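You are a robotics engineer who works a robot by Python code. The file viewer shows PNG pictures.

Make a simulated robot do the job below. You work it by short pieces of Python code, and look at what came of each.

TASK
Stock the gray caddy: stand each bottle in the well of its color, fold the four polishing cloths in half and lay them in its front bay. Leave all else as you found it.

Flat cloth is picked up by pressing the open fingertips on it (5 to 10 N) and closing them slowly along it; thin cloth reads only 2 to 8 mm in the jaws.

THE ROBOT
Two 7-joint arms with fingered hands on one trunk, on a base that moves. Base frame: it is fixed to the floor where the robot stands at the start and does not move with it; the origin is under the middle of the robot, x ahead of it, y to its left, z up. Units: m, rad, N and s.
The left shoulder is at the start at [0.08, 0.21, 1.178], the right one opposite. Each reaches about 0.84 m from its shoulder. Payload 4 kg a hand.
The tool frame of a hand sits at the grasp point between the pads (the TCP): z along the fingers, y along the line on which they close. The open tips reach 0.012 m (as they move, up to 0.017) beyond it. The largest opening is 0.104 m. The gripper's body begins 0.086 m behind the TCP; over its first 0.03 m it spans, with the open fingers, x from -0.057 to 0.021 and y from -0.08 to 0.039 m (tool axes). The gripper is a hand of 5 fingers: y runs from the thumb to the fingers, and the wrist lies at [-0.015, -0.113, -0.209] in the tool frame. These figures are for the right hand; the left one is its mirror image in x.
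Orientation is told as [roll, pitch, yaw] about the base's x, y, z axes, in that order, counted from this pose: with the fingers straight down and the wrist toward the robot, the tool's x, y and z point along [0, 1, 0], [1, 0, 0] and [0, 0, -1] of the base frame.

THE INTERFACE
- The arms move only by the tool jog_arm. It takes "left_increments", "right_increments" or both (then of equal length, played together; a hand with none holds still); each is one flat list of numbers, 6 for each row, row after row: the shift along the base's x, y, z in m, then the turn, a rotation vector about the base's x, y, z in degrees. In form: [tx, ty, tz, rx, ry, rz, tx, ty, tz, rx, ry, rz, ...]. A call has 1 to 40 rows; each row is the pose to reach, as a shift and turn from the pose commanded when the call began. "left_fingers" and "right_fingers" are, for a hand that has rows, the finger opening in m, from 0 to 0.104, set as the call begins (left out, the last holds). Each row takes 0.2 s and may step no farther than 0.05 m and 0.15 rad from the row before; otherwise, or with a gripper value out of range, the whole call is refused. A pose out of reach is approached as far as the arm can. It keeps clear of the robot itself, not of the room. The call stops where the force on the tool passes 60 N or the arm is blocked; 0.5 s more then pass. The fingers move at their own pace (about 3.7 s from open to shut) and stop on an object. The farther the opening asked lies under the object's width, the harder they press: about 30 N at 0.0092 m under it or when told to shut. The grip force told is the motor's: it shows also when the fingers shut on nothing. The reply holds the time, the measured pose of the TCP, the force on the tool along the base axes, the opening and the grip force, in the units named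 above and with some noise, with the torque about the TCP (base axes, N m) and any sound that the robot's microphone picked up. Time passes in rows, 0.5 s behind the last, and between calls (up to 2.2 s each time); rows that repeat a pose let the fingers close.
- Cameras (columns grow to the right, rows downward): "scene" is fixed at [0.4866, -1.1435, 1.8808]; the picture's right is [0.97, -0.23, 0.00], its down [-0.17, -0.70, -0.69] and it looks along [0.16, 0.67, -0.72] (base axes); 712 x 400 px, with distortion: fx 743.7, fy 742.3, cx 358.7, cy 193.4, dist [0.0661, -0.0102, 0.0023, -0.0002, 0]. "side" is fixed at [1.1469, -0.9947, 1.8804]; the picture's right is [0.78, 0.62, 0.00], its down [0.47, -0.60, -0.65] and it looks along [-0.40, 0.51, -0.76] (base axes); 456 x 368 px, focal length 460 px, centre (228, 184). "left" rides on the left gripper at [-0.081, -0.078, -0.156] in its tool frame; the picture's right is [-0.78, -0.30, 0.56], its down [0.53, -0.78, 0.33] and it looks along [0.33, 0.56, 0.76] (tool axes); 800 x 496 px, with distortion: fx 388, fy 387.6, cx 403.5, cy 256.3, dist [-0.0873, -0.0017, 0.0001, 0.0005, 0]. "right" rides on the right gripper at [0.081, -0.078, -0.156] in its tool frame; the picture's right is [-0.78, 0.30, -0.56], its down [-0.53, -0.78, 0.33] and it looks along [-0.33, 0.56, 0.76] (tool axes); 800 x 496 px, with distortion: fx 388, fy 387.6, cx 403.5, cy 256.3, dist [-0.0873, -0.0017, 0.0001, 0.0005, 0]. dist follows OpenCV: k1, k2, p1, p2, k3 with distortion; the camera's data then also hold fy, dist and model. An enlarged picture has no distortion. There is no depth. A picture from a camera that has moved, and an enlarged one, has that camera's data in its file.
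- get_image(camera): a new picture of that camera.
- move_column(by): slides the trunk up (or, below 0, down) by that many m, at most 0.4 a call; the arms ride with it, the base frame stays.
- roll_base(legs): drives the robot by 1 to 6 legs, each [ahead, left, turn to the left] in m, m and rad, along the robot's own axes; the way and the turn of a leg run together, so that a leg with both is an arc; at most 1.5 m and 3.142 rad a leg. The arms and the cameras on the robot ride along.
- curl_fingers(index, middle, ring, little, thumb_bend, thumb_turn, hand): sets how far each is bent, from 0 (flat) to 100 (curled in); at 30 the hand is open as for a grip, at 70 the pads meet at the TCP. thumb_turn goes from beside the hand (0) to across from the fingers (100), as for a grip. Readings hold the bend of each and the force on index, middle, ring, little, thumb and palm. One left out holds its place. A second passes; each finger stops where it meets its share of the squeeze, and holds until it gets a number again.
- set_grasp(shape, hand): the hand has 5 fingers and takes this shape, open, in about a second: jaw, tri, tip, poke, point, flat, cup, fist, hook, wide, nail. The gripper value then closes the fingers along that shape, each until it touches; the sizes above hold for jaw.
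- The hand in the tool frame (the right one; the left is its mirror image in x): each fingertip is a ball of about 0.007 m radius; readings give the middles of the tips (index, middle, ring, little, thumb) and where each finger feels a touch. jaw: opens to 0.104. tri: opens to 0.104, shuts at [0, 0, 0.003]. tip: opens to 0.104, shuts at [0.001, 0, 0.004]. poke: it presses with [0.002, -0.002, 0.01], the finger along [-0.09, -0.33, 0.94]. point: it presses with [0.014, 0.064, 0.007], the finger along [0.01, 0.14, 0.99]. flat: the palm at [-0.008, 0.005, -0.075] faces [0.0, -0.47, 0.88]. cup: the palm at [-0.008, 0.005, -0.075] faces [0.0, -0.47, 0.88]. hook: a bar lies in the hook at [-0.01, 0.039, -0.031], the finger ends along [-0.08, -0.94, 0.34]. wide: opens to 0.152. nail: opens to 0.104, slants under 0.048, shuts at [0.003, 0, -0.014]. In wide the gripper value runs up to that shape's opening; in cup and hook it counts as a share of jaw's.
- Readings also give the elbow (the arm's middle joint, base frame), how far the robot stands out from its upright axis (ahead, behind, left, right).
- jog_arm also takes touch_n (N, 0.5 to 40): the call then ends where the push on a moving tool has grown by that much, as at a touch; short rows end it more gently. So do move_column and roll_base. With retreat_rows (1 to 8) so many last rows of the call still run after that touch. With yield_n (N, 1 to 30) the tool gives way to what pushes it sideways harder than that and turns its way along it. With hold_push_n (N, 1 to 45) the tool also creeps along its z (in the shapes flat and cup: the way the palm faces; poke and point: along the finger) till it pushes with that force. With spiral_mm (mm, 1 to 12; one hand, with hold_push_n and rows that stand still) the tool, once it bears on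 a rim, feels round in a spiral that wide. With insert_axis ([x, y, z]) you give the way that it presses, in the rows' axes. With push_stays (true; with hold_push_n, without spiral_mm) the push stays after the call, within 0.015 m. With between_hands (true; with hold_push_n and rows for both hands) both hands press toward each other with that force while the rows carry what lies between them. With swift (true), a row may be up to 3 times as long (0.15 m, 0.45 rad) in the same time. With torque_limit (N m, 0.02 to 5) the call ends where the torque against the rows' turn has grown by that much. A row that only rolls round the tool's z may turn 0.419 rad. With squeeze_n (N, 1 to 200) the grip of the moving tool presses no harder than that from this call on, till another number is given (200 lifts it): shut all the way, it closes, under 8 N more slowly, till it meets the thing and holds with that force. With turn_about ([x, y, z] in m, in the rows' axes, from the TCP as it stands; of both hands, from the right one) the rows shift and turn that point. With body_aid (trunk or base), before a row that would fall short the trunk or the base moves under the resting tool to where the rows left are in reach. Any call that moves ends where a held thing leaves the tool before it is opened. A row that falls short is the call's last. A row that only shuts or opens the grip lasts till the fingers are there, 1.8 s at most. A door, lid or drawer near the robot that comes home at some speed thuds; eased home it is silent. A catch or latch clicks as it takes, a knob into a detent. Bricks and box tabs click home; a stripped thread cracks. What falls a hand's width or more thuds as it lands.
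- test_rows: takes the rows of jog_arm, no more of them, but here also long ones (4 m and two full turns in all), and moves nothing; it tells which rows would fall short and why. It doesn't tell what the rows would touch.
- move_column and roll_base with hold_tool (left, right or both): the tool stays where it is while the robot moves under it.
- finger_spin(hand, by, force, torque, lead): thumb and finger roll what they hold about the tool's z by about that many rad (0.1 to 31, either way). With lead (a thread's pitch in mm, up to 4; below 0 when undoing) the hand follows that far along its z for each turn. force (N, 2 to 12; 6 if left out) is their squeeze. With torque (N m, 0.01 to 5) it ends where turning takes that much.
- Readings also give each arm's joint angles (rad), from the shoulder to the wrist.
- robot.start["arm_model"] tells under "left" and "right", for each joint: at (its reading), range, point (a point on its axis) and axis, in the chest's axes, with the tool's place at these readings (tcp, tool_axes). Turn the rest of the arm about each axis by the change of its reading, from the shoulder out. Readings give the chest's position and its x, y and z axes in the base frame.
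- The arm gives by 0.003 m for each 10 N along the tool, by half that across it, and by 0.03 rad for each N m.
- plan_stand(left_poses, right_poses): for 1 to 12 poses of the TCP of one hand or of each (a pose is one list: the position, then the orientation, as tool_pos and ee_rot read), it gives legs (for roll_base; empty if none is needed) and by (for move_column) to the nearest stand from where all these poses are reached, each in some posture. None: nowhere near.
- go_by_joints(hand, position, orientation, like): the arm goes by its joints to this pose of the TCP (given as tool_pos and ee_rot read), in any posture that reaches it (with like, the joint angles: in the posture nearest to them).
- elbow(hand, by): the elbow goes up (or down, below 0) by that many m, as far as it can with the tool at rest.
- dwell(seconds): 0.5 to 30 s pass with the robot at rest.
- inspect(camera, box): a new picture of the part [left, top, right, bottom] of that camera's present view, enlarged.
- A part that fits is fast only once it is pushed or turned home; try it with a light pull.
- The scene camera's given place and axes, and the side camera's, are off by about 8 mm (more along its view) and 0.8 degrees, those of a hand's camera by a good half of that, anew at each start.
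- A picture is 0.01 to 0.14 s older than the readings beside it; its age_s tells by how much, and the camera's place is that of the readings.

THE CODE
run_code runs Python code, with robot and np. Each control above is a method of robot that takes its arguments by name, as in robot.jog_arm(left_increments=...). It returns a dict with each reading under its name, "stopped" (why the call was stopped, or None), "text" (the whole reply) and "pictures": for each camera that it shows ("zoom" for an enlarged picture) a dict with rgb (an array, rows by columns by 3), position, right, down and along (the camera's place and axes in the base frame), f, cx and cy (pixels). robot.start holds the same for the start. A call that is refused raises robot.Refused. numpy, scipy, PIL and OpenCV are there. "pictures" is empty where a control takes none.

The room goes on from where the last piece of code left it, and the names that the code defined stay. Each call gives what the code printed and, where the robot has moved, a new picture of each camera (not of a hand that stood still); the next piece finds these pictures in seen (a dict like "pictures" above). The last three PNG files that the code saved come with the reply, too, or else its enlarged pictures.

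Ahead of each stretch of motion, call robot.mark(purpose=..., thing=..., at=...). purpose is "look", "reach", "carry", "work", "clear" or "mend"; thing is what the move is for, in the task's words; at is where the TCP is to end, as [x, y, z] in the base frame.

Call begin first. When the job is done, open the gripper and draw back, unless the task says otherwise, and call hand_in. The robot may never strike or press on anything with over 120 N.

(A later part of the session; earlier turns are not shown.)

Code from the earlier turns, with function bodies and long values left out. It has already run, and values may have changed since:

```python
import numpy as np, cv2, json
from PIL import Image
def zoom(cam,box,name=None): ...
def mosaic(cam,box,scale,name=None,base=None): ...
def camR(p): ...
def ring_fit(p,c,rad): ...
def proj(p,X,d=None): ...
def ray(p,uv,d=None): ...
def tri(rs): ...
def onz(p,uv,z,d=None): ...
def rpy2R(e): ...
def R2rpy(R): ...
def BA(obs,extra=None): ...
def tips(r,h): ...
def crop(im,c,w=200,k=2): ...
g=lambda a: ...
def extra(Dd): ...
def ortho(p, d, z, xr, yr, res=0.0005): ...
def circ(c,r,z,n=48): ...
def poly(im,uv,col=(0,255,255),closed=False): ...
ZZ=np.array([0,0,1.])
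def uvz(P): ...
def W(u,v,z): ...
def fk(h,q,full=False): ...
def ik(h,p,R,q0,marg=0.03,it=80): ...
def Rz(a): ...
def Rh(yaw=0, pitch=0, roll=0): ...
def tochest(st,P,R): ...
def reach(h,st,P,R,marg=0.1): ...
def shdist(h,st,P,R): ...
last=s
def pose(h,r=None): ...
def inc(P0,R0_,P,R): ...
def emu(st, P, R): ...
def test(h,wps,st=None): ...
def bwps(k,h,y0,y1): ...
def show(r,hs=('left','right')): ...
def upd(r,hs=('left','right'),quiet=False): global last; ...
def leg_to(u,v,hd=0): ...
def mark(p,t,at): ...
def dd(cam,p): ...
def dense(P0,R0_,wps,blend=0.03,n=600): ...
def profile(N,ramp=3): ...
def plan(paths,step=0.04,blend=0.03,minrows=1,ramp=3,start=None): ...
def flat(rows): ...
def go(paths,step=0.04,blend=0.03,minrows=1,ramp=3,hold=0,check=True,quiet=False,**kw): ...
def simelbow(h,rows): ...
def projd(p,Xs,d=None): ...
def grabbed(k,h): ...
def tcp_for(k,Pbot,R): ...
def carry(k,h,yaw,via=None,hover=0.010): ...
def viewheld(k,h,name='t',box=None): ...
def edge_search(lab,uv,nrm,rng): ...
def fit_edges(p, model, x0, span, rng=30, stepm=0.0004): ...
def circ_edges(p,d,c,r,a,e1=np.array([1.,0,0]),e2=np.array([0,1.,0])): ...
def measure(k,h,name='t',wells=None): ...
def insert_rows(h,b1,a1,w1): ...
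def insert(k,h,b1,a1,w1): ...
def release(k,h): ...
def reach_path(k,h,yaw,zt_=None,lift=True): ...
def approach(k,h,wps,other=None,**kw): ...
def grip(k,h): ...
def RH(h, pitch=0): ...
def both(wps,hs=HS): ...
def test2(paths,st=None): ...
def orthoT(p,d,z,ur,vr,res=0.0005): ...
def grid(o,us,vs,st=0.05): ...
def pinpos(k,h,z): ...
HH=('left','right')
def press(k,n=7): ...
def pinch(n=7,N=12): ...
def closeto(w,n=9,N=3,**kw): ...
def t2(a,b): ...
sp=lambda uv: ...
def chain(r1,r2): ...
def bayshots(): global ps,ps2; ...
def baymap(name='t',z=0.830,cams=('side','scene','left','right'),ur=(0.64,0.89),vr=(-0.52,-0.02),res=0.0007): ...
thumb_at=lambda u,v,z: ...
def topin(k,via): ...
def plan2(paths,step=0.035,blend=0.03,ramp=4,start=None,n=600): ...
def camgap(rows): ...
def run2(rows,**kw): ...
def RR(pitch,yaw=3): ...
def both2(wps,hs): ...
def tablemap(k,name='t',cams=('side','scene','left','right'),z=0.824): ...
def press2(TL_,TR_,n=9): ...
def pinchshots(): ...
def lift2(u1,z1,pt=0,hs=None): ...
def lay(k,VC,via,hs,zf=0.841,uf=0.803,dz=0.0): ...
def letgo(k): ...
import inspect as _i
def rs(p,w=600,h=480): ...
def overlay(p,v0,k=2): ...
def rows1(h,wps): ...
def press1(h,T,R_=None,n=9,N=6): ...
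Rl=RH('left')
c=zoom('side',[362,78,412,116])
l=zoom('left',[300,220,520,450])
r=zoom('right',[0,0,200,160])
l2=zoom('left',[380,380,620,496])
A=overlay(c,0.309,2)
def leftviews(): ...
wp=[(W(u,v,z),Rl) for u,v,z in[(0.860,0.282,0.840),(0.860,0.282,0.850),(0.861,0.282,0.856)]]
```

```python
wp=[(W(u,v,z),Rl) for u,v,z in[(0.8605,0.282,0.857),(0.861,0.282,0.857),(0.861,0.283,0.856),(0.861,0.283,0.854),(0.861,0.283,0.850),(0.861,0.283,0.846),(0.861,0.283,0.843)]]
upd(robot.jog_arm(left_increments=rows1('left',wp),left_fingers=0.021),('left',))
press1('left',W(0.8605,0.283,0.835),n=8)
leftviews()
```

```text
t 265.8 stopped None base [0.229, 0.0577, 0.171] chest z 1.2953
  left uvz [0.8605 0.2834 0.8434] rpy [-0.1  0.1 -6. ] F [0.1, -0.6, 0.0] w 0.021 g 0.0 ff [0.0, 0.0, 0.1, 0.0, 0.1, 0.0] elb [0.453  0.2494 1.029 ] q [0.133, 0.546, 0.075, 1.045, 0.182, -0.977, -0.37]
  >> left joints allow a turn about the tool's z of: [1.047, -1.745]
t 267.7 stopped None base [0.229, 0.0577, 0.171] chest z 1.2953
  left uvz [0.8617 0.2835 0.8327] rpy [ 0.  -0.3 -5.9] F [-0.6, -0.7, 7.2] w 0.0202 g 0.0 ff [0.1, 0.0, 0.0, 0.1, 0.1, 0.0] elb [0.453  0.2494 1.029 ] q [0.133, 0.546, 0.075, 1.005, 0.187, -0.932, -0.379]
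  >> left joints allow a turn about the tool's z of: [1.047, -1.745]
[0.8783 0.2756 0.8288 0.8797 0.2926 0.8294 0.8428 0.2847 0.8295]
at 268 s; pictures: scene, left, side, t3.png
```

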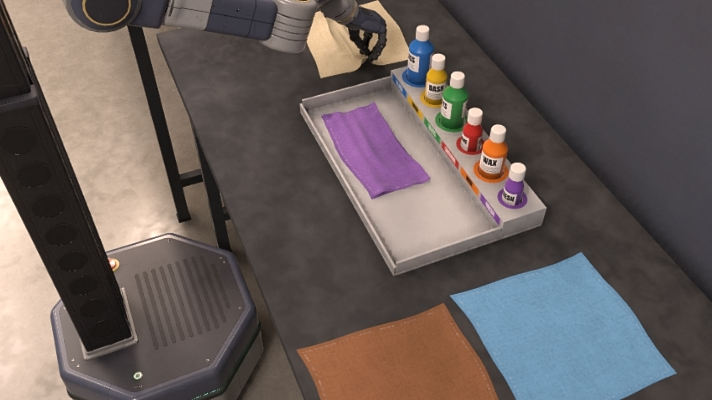

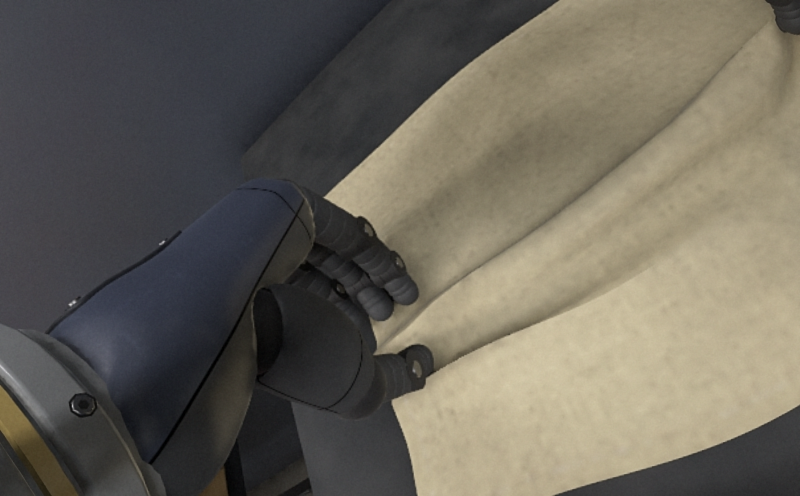

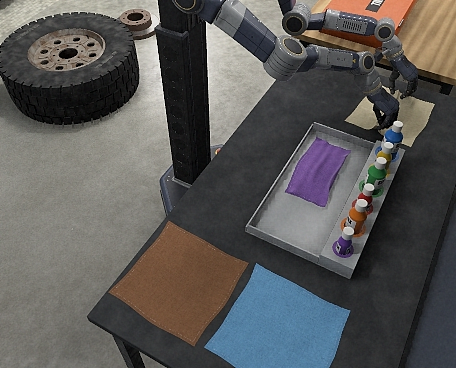

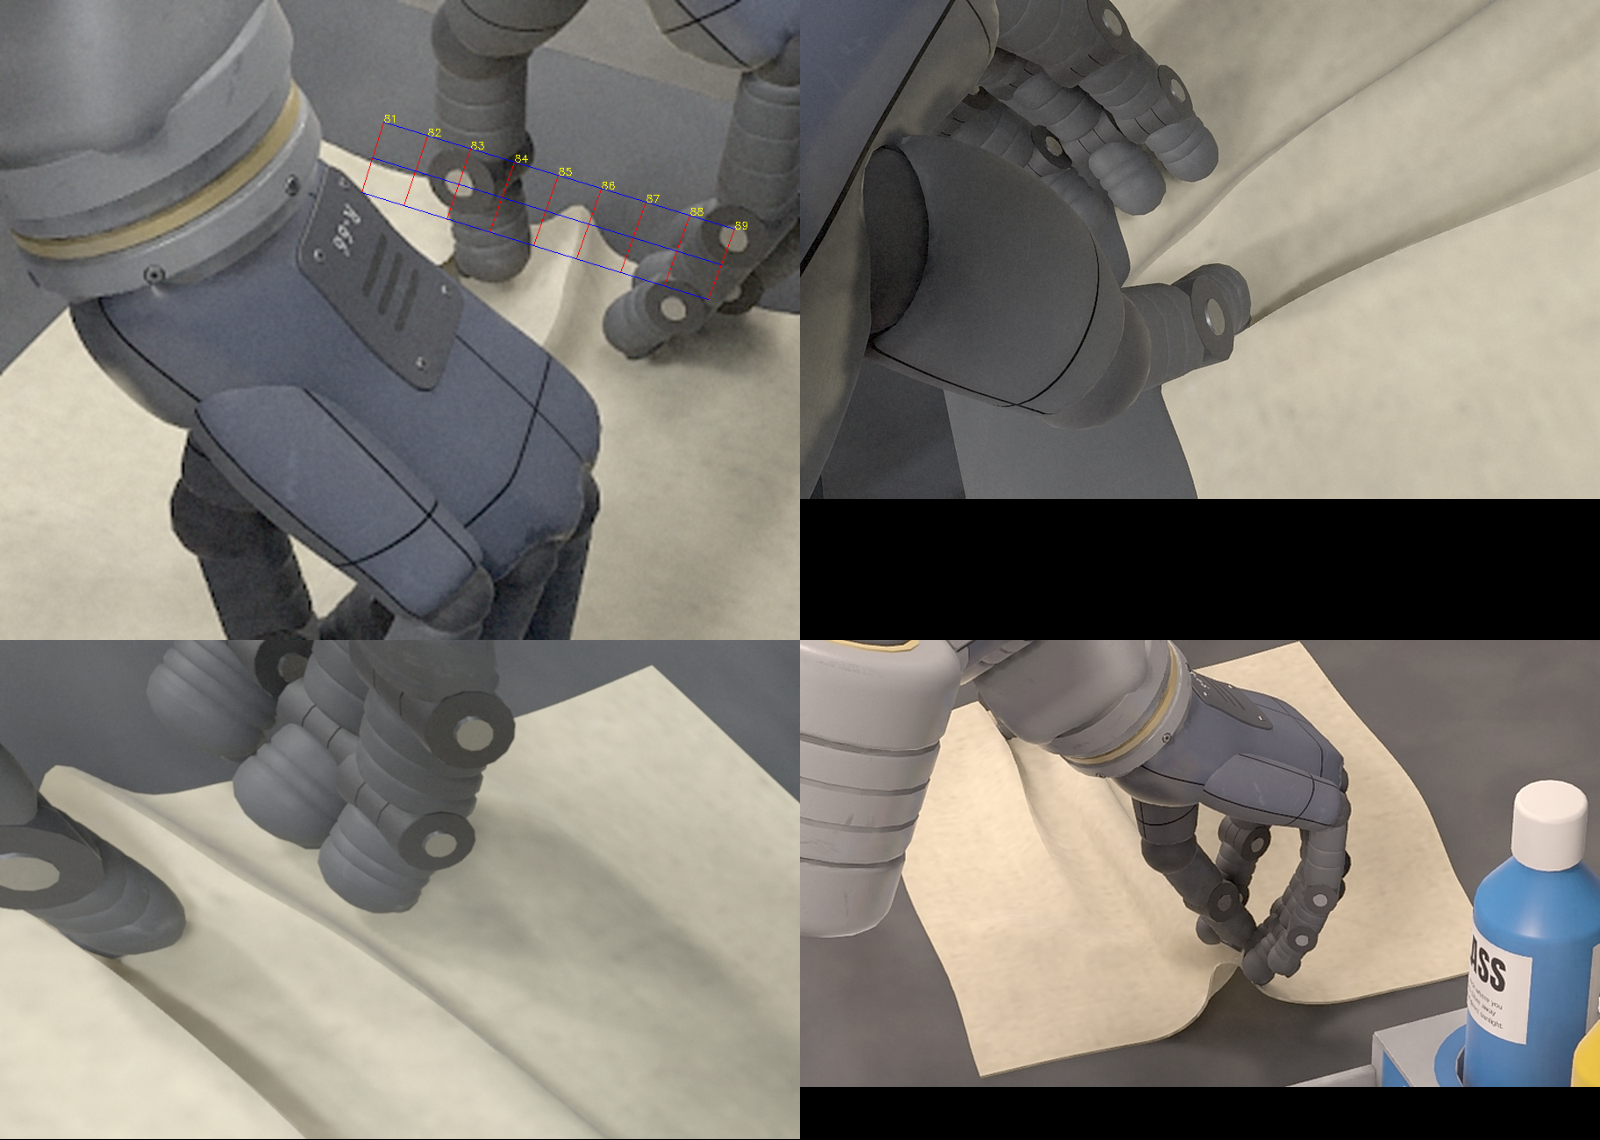

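```python
upd(robot.jog_arm(left_increments=[0]*6*3,left_fingers=0.0,hold_push_n=8,squeeze_n=25),('left',))
print(last['left_fingertips'])
leftviews()
```

```text
t 269.9 stopped None base [0.2289, 0.0577, 0.171] chest z 1.2954
  left uvz [0.8617 0.2834 0.8323] rpy [ 0.  -0.3 -5.9] F [-3.2, -1.5, 9.5] w 0.0 g 24.4 ff [0.0, 0.1, 0.1, 0.0, 0.1, 0.1] elb [0.453  0.2494 1.029 ] q [0.133, 0.548, 0.075, 0.998, 0.188, -0.929, -0.382]
  >> left joints allow a turn about the tool's z of: [1.047, -1.745]
[[-0.0064, 0.0032, 0.0043], [0.0111, -0.0001, 0.0022], [0.0276, -0.0013, -0.0004], [0.0432, 0.0024, -0.0113], [-0.0011, -0.0102, 0.003]]
at 270 s; pictures: scene, left, side, t3.png
```

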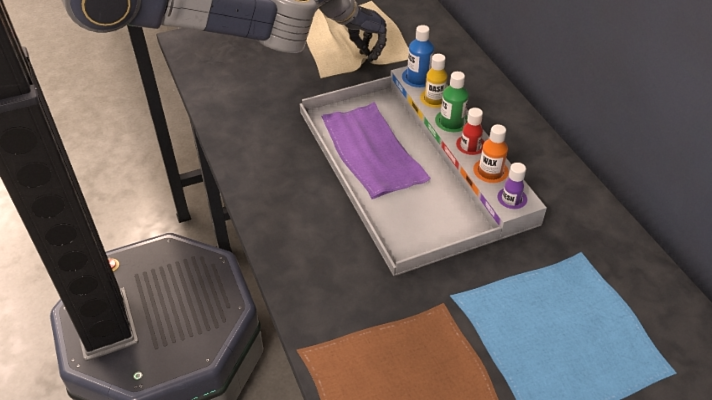

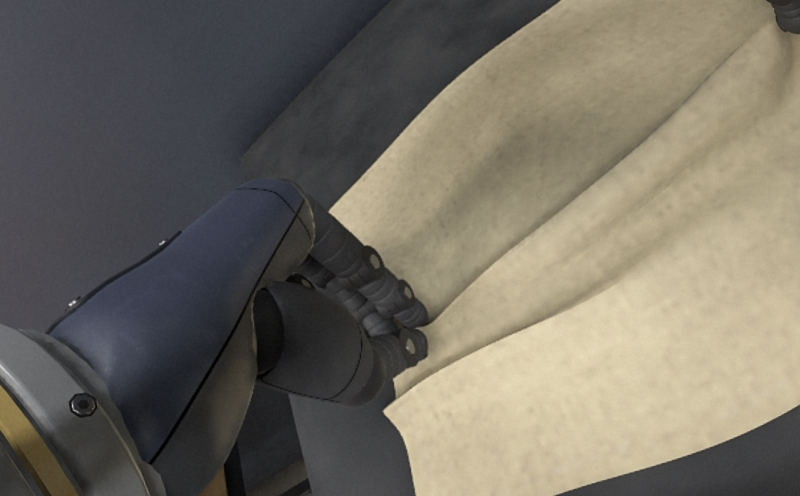

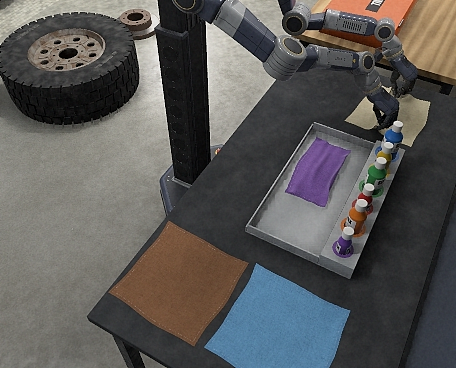

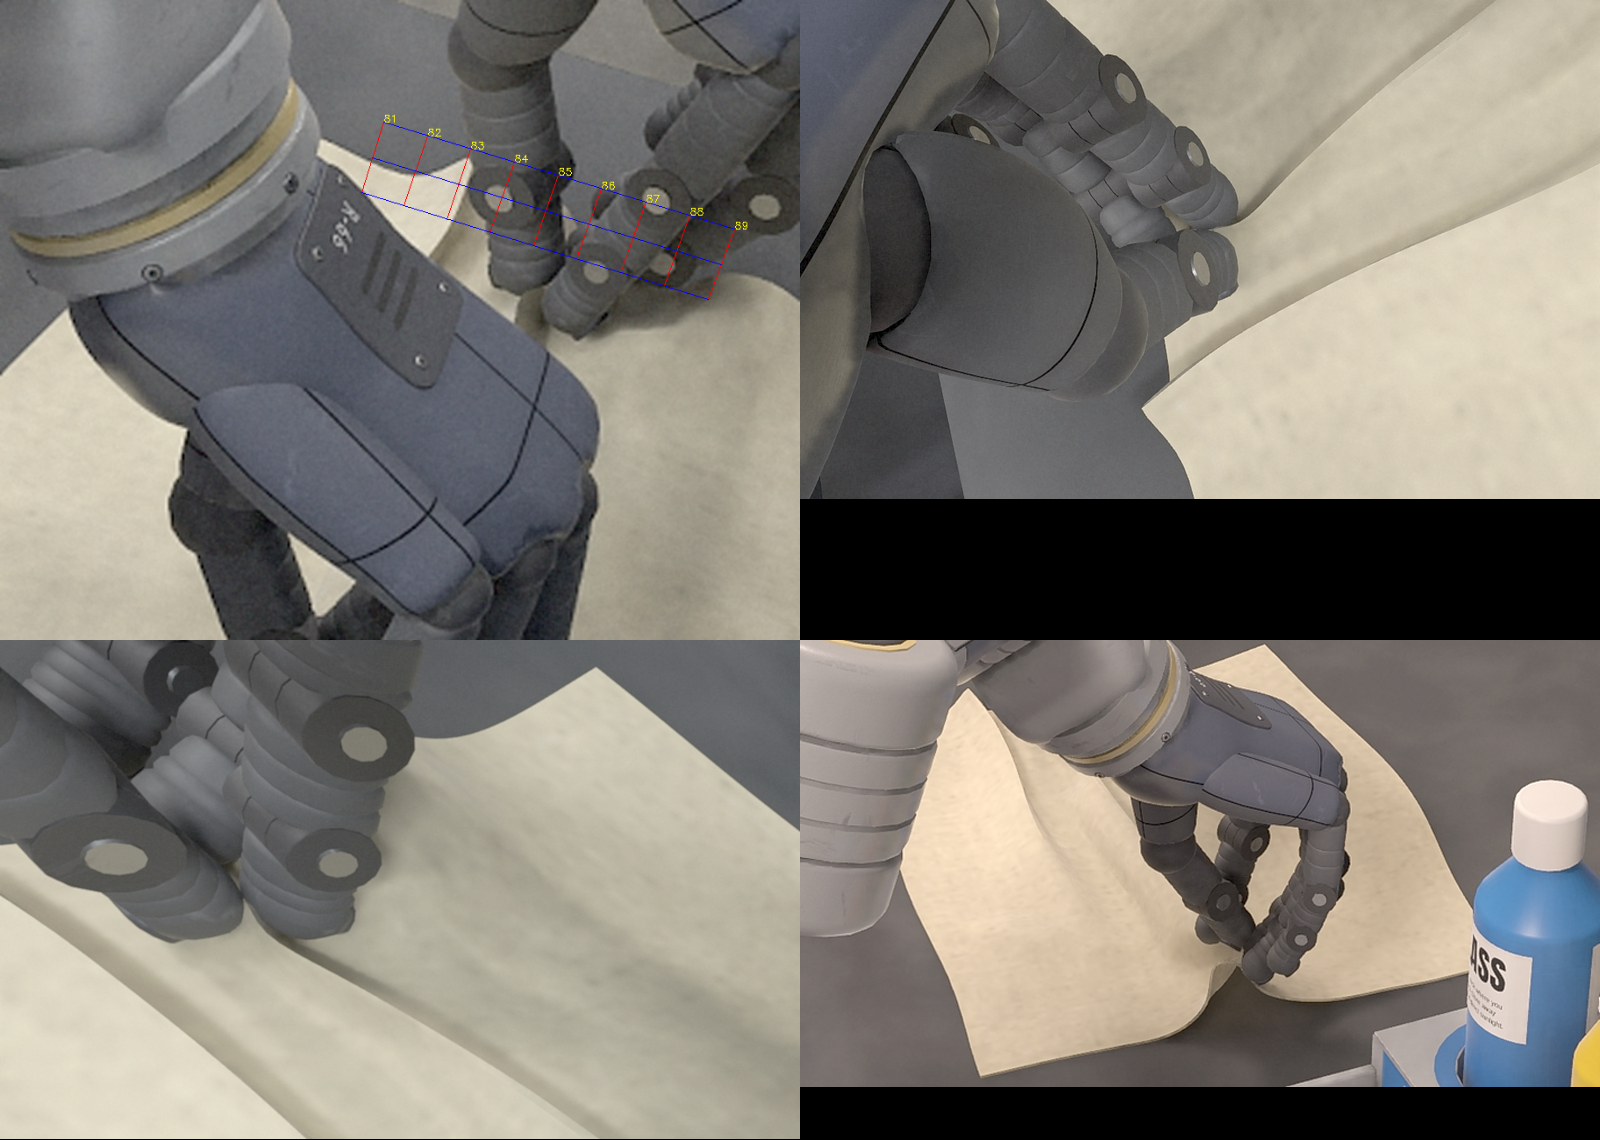

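```python
P,R=pose('left');mark('carry','beige polishing cloth',P+0.025*ZZ)
upd(robot.jog_arm(left_increments=[float(x) for b in (0.004,0.010,0.017,0.024,0.029) for x in np.r_[b*ZZ,0,0,0]]),('left',))
print(last['left_fingertips'])
leftviews();tablemap('beige')
```

```text
t 271.2 stopped None base [0.229, 0.0577, 0.171] chest z 1.2953
  left uvz [0.8609 0.2822 0.8552] rpy [ 0.   0.  -5.9] F [0.9, -1.4, -0.4] w 0.0 g 25.4 ff [0.0, 0.0, 0.1, 0.1, 0.0, 0.0] elb [0.454  0.2492 1.029 ] q [0.131, 0.55, 0.073, 1.079, 0.175, -1.012, -0.356]
  >> left joints allow a turn about the tool's z of: [1.047, -1.745]
[[-0.007, 0.0034, 0.0042], [0.011, 0.0004, 0.0018], [0.0276, -0.0013, -0.0004], [0.0432, 0.0024, -0.0113], [-0.0004, -0.0096, 0.0018]]
at 271 s; pictures: scene, left, side, t3.png, t.png
```

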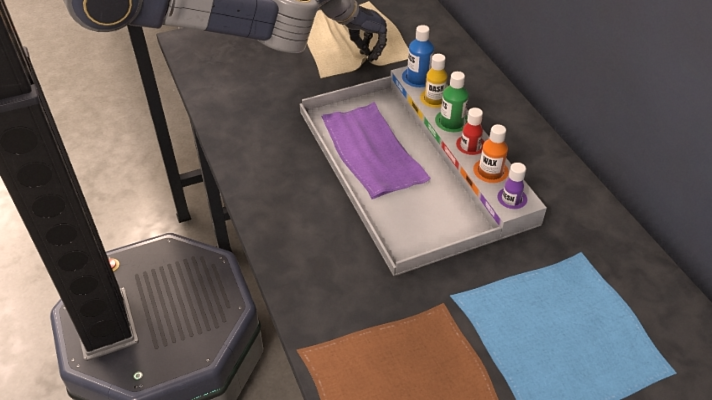

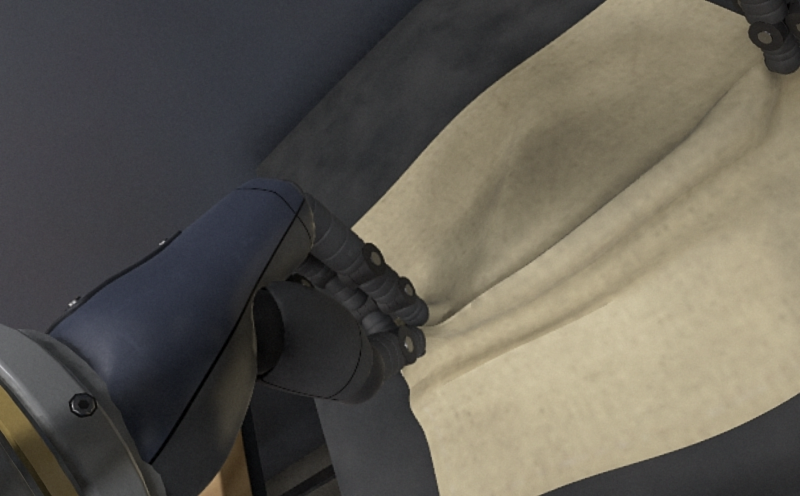

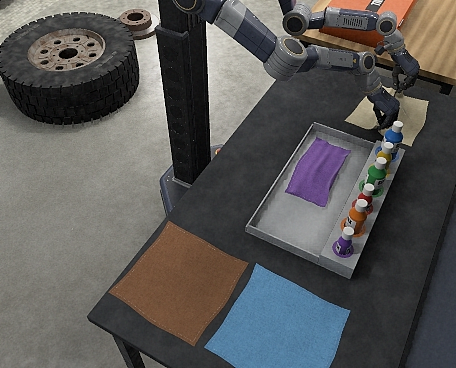

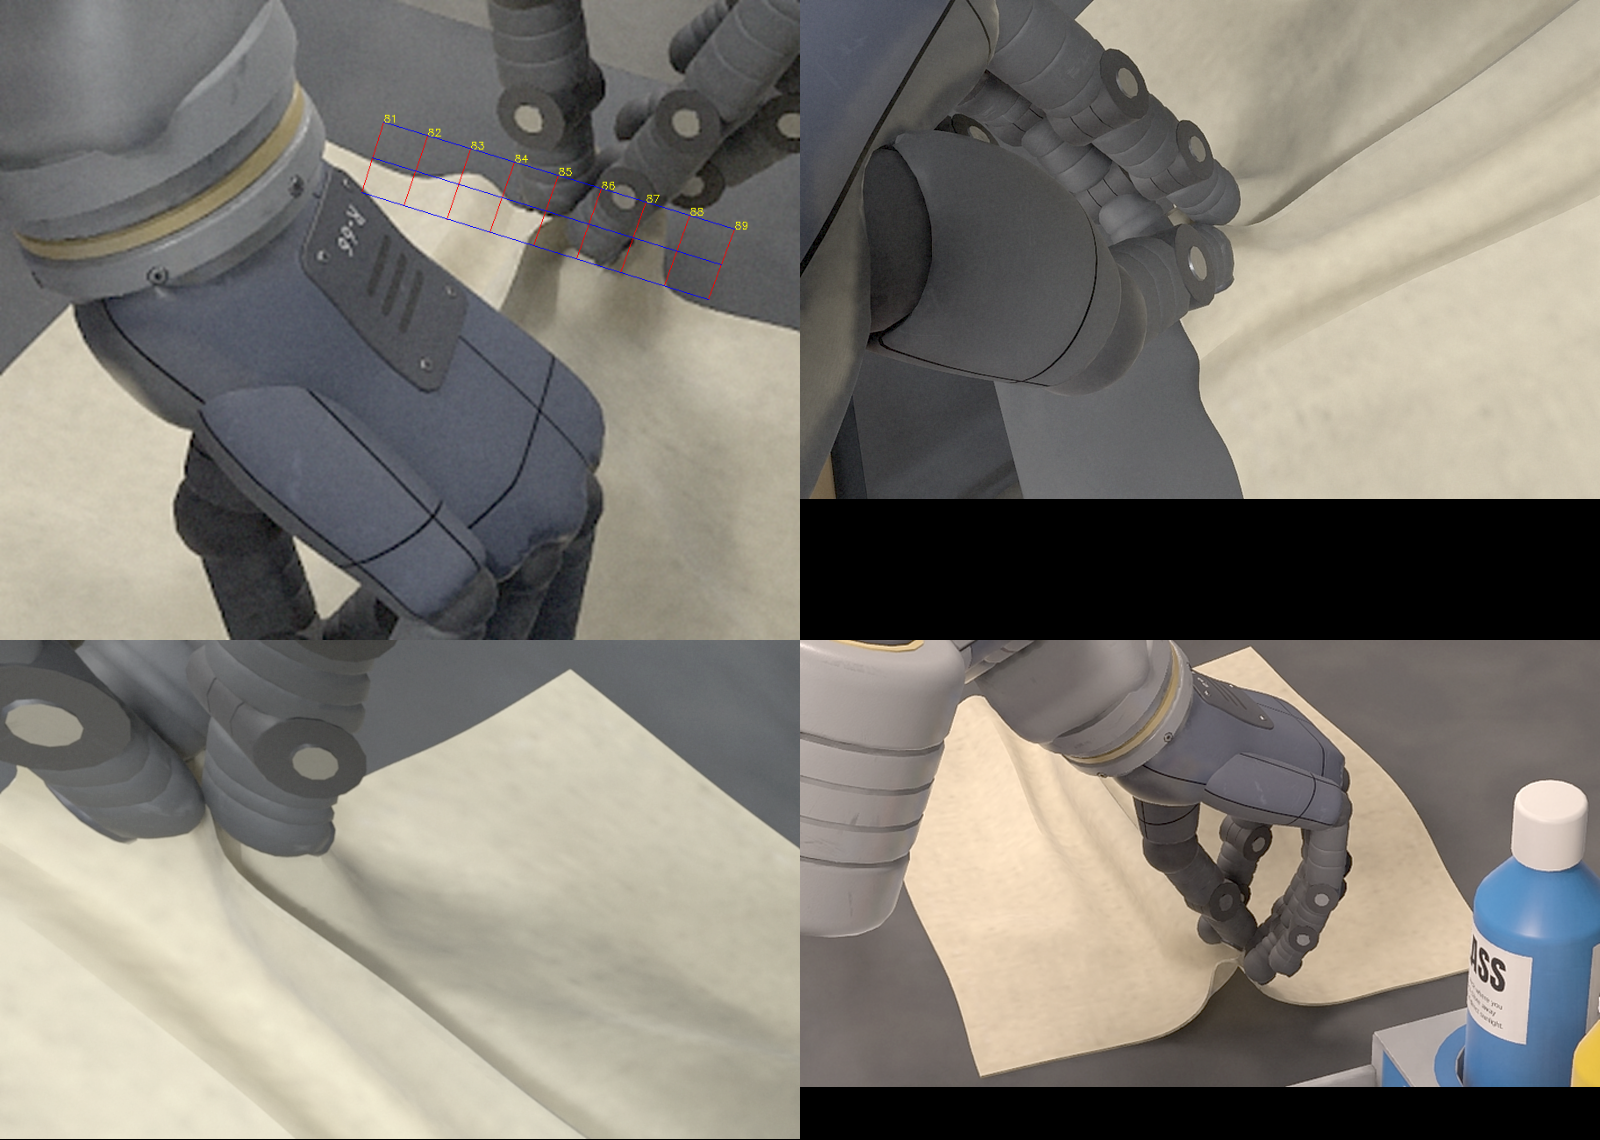

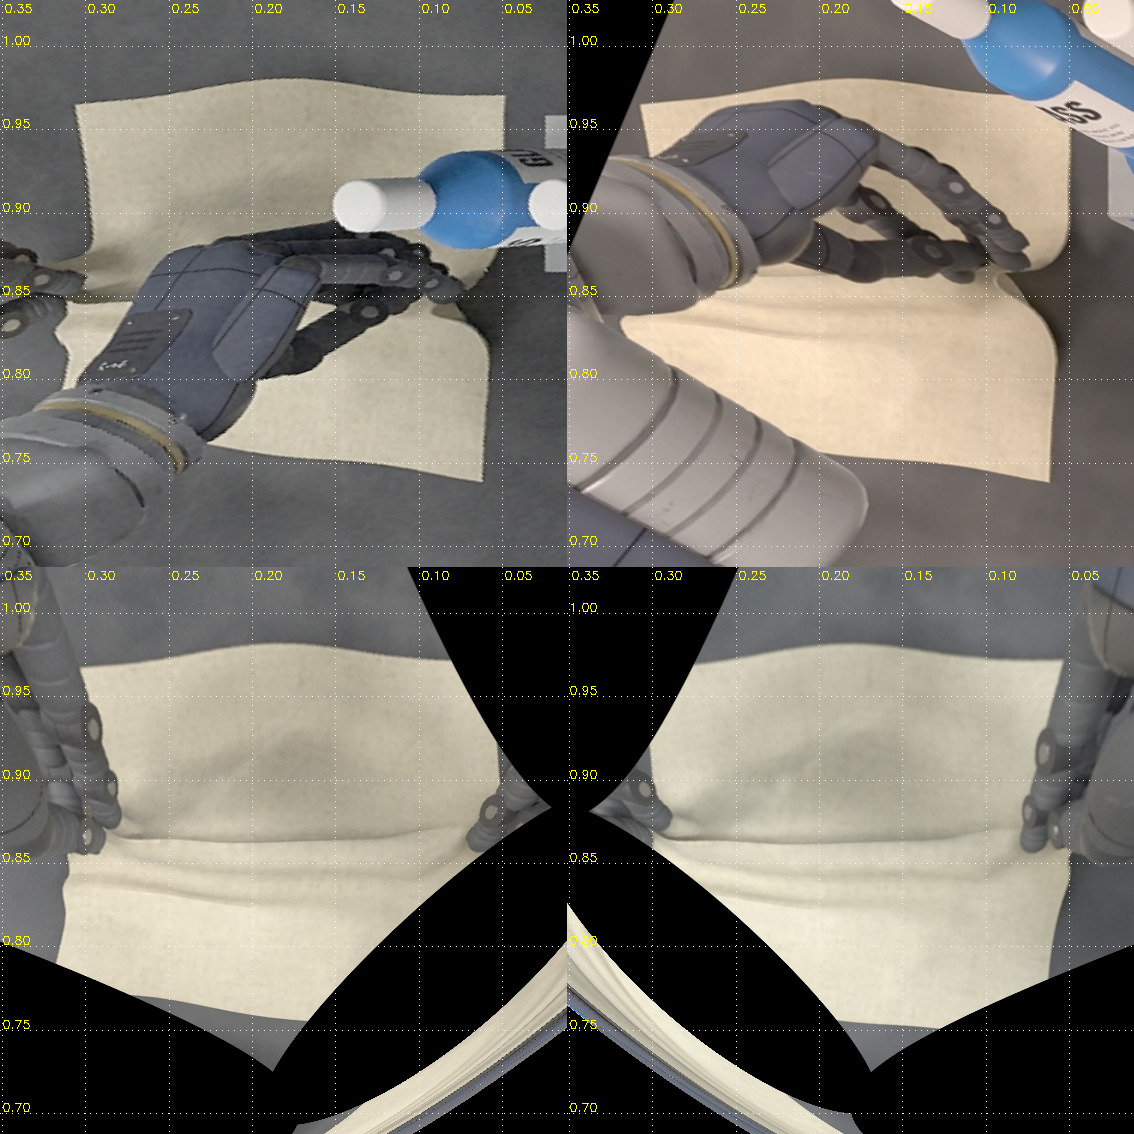

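```python
mark('work','beige polishing cloth',W(0.80,0.0765,1.005))
pth={}
for h in HH:
    P,R=pose(h);q=uvz(P);vv=0.1795+(0.1025 if h=='left' else -0.1025)
    pth[h]=[(W(0.856,vv,0.89),RH(h)),(W(0.835,vv,0.95),RH(h)),(W(0.80,vv,1.005),RH(h))]
run2(plan2(pth,0.018,0.03,ramp=3))
a=zoom('scene',[270,0,430,90]);b=zoom('side',[320,30,440,150])
Image.fromarray(np.hstack([rs(a,800,600),rs(b,700,600)])).save('t3.png')
```

```text
rows 12 camera gap 0.06
t 274.4 stopped None base [0.229, 0.0577, 0.171] chest z 1.2943
  left uvz [0.8    0.2827 1.005 ] rpy [ 0.   0.  -6.3] F [0.7, -1.0, -0.3] w 0.0 g 25.2 ff [0.0, 0.0, 0.0, 0.0, 0.1, 0.0] elb [0.4555 0.252  1.03  ] q [0.15, 0.56, 0.073, 1.613, 0.164, -1.553, -0.29]
  right uvz [0.7993 0.0772 1.0052] rpy [0.  0.2 5.9] F [-0.2, -0.2, -0.8] w 0.0 g 24.6 ff [0.0, 0.0, 0.0, 0.0, 0.0, 0.0] elb [ 0.6063 -0.2397  1.235 ] q [0.112, 1.37, -1.602, 1.339, 0.77, -1.255, 1.264]
  >> left joints allow a turn about the tool's z of: [2.269, -2.793] | right joints allow a turn about the tool's z of: [1.571, -2.094]
at 275 s; pictures: scene, right, left, side, t3.png
```

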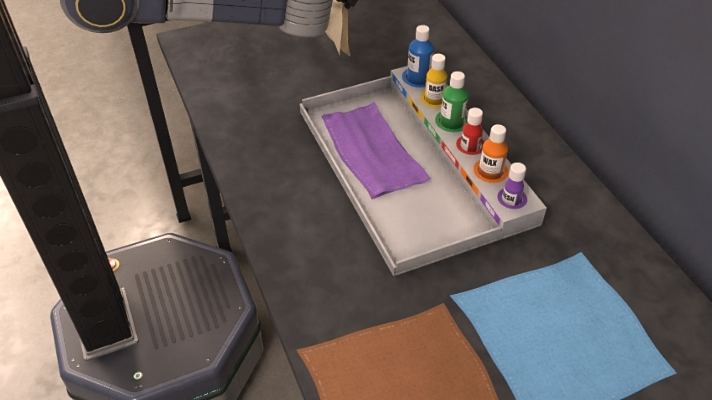

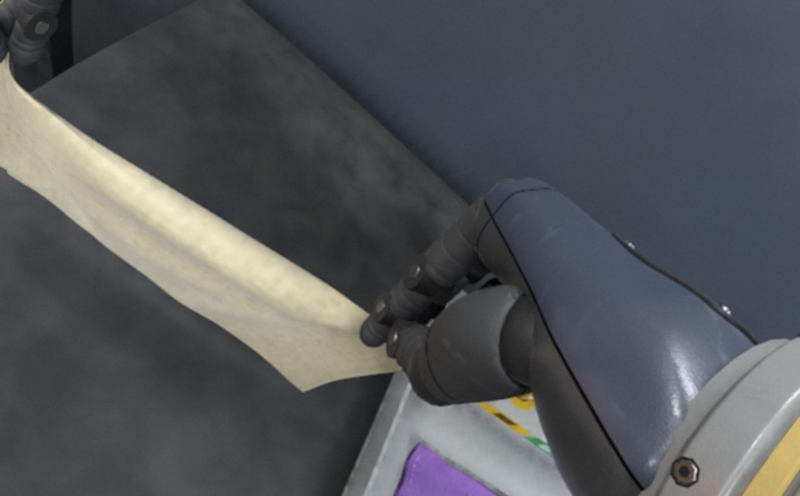

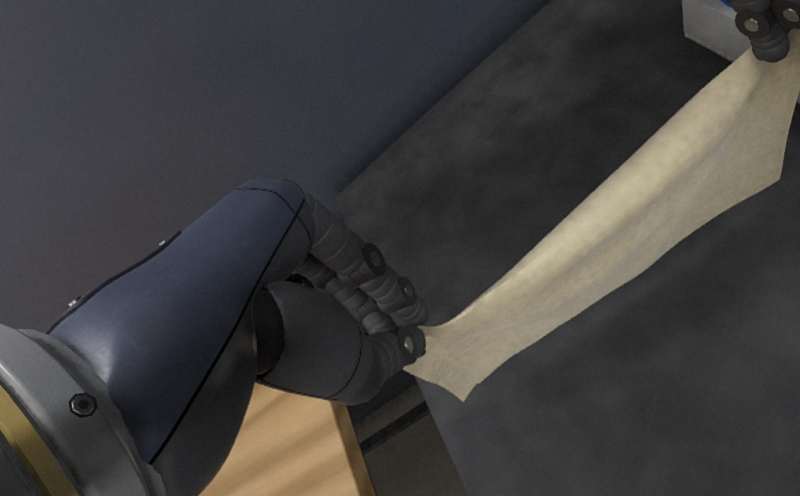

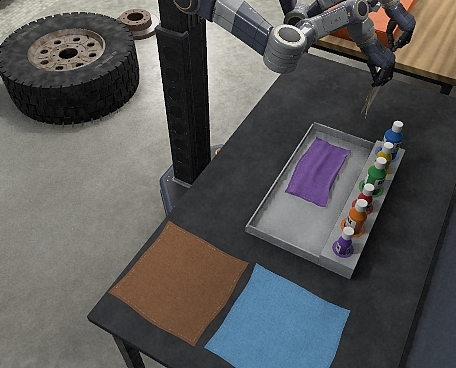

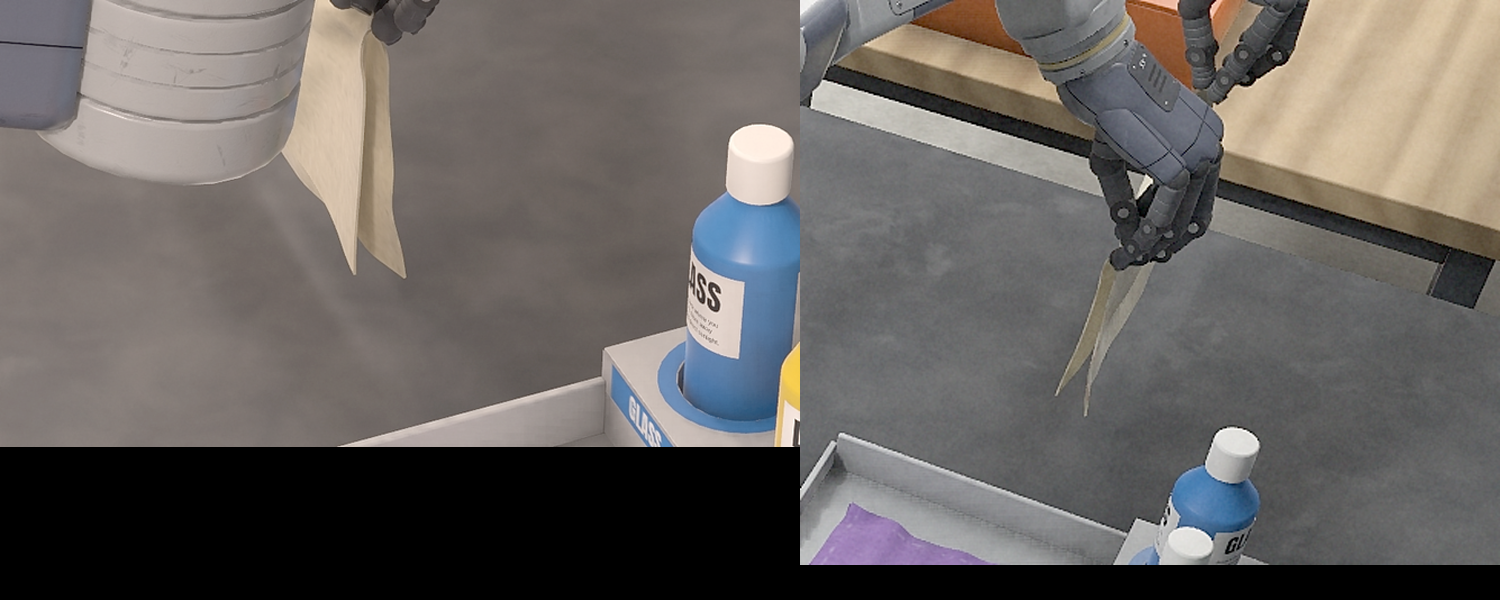

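```python
a=zoom('left',[380,290,560,420]);b=zoom('right',[0,40,200,230])
Image.fromarray(np.hstack([rs(a,800,520),rs(b,800,520)])).save('t3.png')
baymap(cams=('side','scene'))
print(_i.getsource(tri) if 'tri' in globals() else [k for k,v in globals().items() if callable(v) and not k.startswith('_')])
```

```text
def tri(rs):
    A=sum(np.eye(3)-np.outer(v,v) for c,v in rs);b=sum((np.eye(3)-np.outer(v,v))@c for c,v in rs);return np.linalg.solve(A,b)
at 275 s; pictures: t3.png, t.png
```

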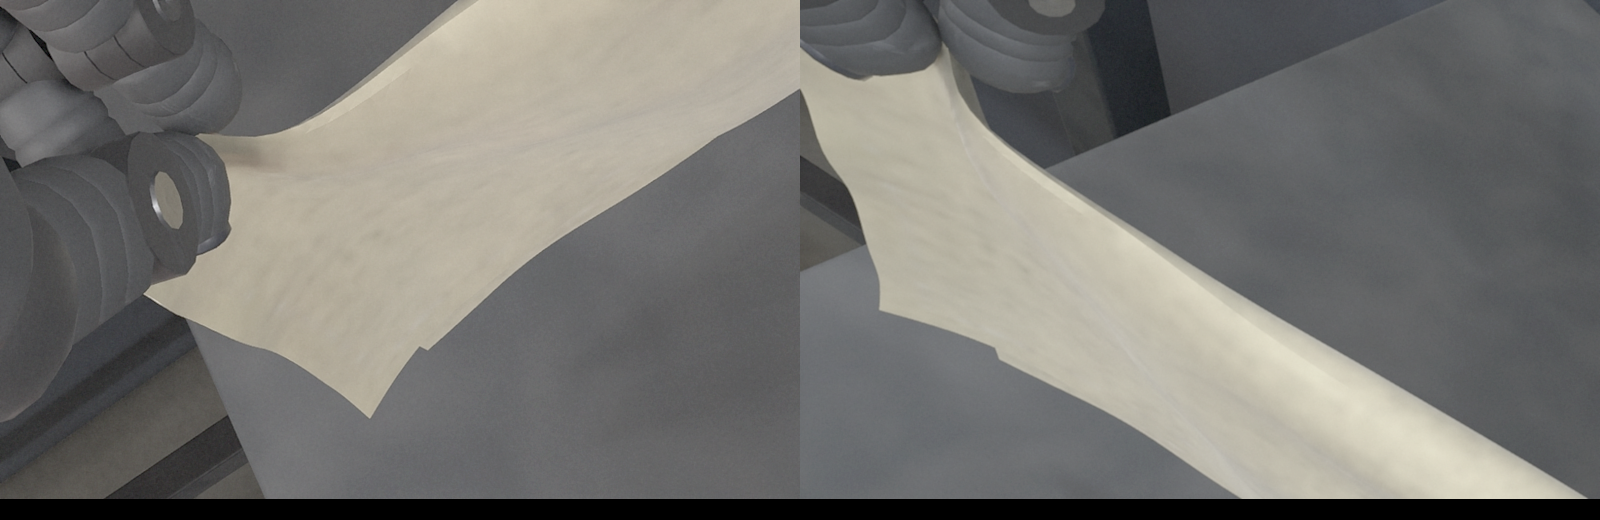

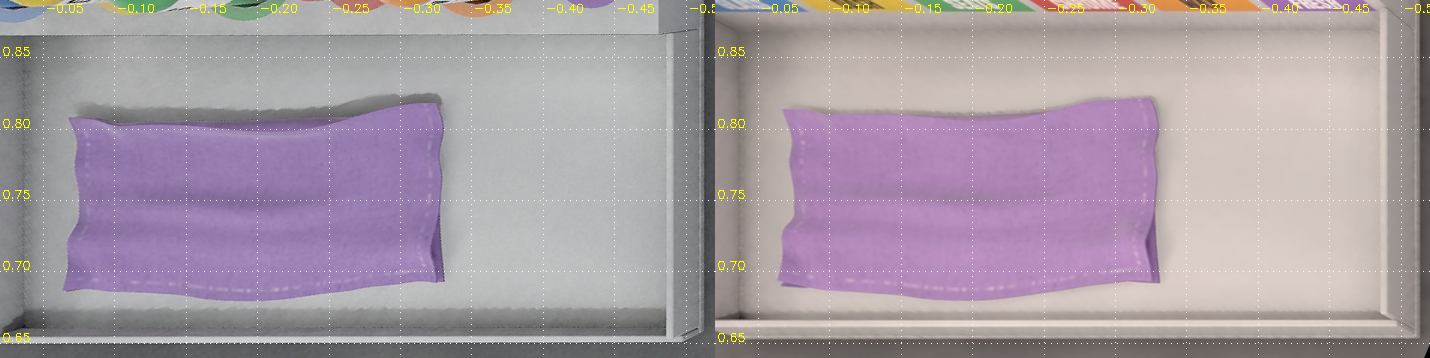

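```python
def rayp(p,x,y):
    v=np.array(p['along'])+np.array(p['right'])*(x-p['cx'])/p['f']+np.array(p['down'])*(y-p['cy'])/p['f'];return np.array(p['position']),v/np.linalg.norm(v)
for (x1,y1),(x2,y2) in(((370,418),(80,310)),((428,350),(200,359))):
    print(uvz(tri([rayp(a,x1,y1),rayp(b,x2,y2)])))
print(test2(both2([(0.76,0.05,1.008,0),(0.70,-0.12,1.008,0),(0.685,-0.20,0.985,0),(0.689,-0.20,0.952,0),(0.803,-0.20,0.848,0)],0.1025)))
```

```text
[0.7729 0.3037 0.9244]
[0.7826 0.2957 0.9039]
every row is in reach
at 275 s; pictures: scene, side
```

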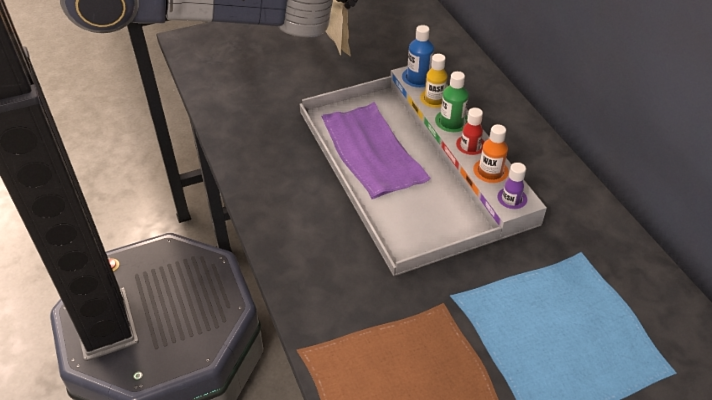

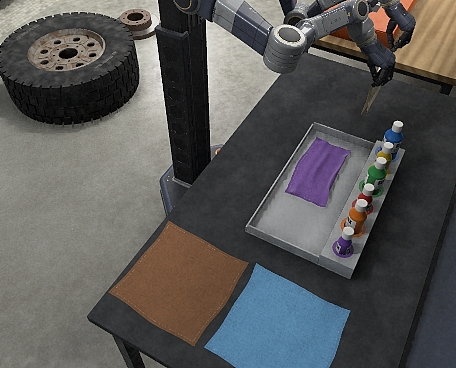

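```python
a2=zoom('left',[680,110,800,230]);b2=zoom('right',[240,320,420,430]);c2=zoom('scene',[310,0,390,70]);d2=zoom('side',[345,70,405,125])
for p in(a2,b2,c2,d2): print(p['rgb'].shape)
o=np.zeros((1000,1600,3),np.uint8)
for p,(x,y) in zip((a2,b2,c2,d2),((0,0),(800,0),(0,500),(800,500))):
    im=g(p['rgb']);o[y:y+im.shape[0],x:x+im.shape[1]]=im
Image.fromarray(o).save('t3.png')
```

```text
(499, 800, 3)
(499, 800, 3)
(398, 712, 3)
(368, 456, 3)
at 275 s; pictures: t3.png
```

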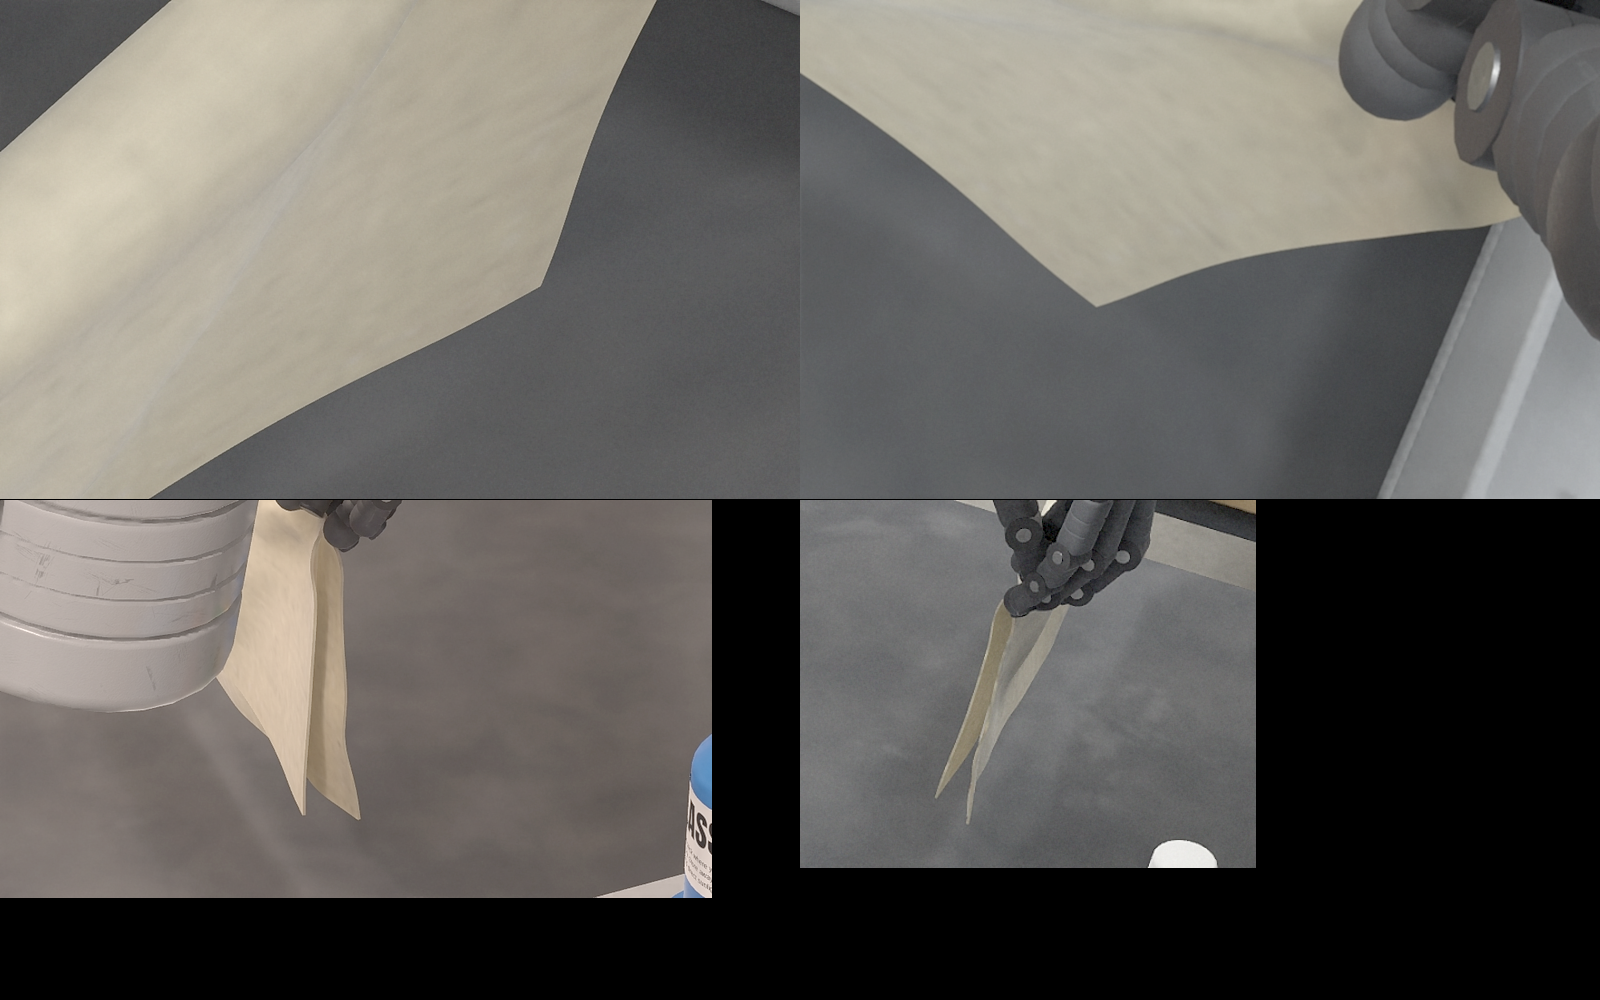

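```python
R4=[rayp(a2,541,286),rayp(b2,297,307),rayp(c2,305,315),rayp(d2,136,298)]
print(uvz(tri(R4[:2])),uvz(tri(R4)),uvz(tri(R4[2:])))
print('far right',uvz(tri([rayp(c2,360,320),rayp(d2,168,324)])))
```

```text
[0.7804 0.0747 0.8997] [0.7871 0.069  0.8861] [0.7901 0.0675 0.8879]
far right [0.8097 0.0585 0.8862]
at 275 s; pictures: none, as the robot has not moved
```

```python
def rc(cam,p,x,y): return ray(p,(x,y),dd(cam,p))
for (x1,y1),(x2,y2) in(((370,418),(80,310)),((428,350),(200,359))):
    print('left end',uvz(tri([rc('left',a,x1,y1),rc('right',b,x2,y2)])))
R4=[rc('left',a2,541,286),rc('right',b2,297,307),rc('scene',c2,305,315),rc('side',d2,136,298)]
print(uvz(tri(R4[:2])),uvz(tri(R4)),uvz(tri(R4[2:])))
print('far right',uvz(tri([rc('scene',c2,360,320),rc('side',d2,168,324)])))
```

```text
left end [0.7826 0.3181 0.8903]
left end [0.7937 0.3089 0.8667]
[0.7896 0.0582 0.8681] [0.7882 0.0603 0.8733] [0.788  0.0594 0.8741]
far right [0.8076 0.0504 0.8723]
at 275 s; pictures: none, as the robot has not moved
```

```python
def lay2(k,VC,via,hs,L=0.132,zfl=0.834,zf=0.852,uf=0.808):
    mark('carry',k+' polishing cloth',W(uf,VC-hs,zf))
    q=L/0.132;u0=uf-0.121*q
    s1=both2(via+[(u0-0.003,VC,zfl+L+0.025,0)],hs)
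    s2=both2([(u0,VC,zfl+0.129*q,0),(u0+0.034*q,VC,zfl+0.112*q,0),(u0+0.075*q,VC,zfl+0.082*q,0),(u0+0.109*q,VC,zfl+0.046*q,0),(uf,VC,zf,0)],hs)
    r1=plan2(s1,0.032,0.04,ramp=4);r2=plan2(s2,0.015,0.02,ramp=2,start={h:s1[h][-1] for h in HH})
    rows=chain(r1,r2);print(len(rows['left']))
    return run2(rows)
lay2('beige',-0.198,[(0.76,0.08,1.018,0),(0.70,-0.13,1.018,0),(0.686,-0.19,1.008,0)],0.1027)
baymap()
```

```text
30
rows 30 camera gap 0.061
t 282.5 stopped None base [0.229, 0.0577, 0.171] chest z 1.2962
  left uvz [ 0.8077 -0.0951  0.8518] rpy [ 0.   0.  -5.9] F [0.7, -1.7, 0.5] w 0.0 g 24.7 ff [0.0, 0.0, 0.1, 0.0, 0.0, 0.0] elb [0.4746 0.1395 1.059 ] q [-0.557, 0.726, -0.265, 0.808, -0.264, -1.018, 0.78]
  right uvz [ 0.8088 -0.3005  0.8514] rpy [ 0.  -0.3  5.9] F [0.7, 0.3, -0.5] w 0.0 g 25.0 ff [0.0, 0.1, 0.0, 0.1, 0.1, 0.1] elb [ 0.4443 -0.4382  1.188 ] q [1.033, 1.176, -1.936, 1.241, 0.963, -0.503, 0.48]
  >> left joints allow a turn about the tool's z of: [1.396, -0.698] | right joints allow a turn about the tool's z of: [2.269, 0.0]
at 283 s; pictures: scene, right, left, side, t.png
```

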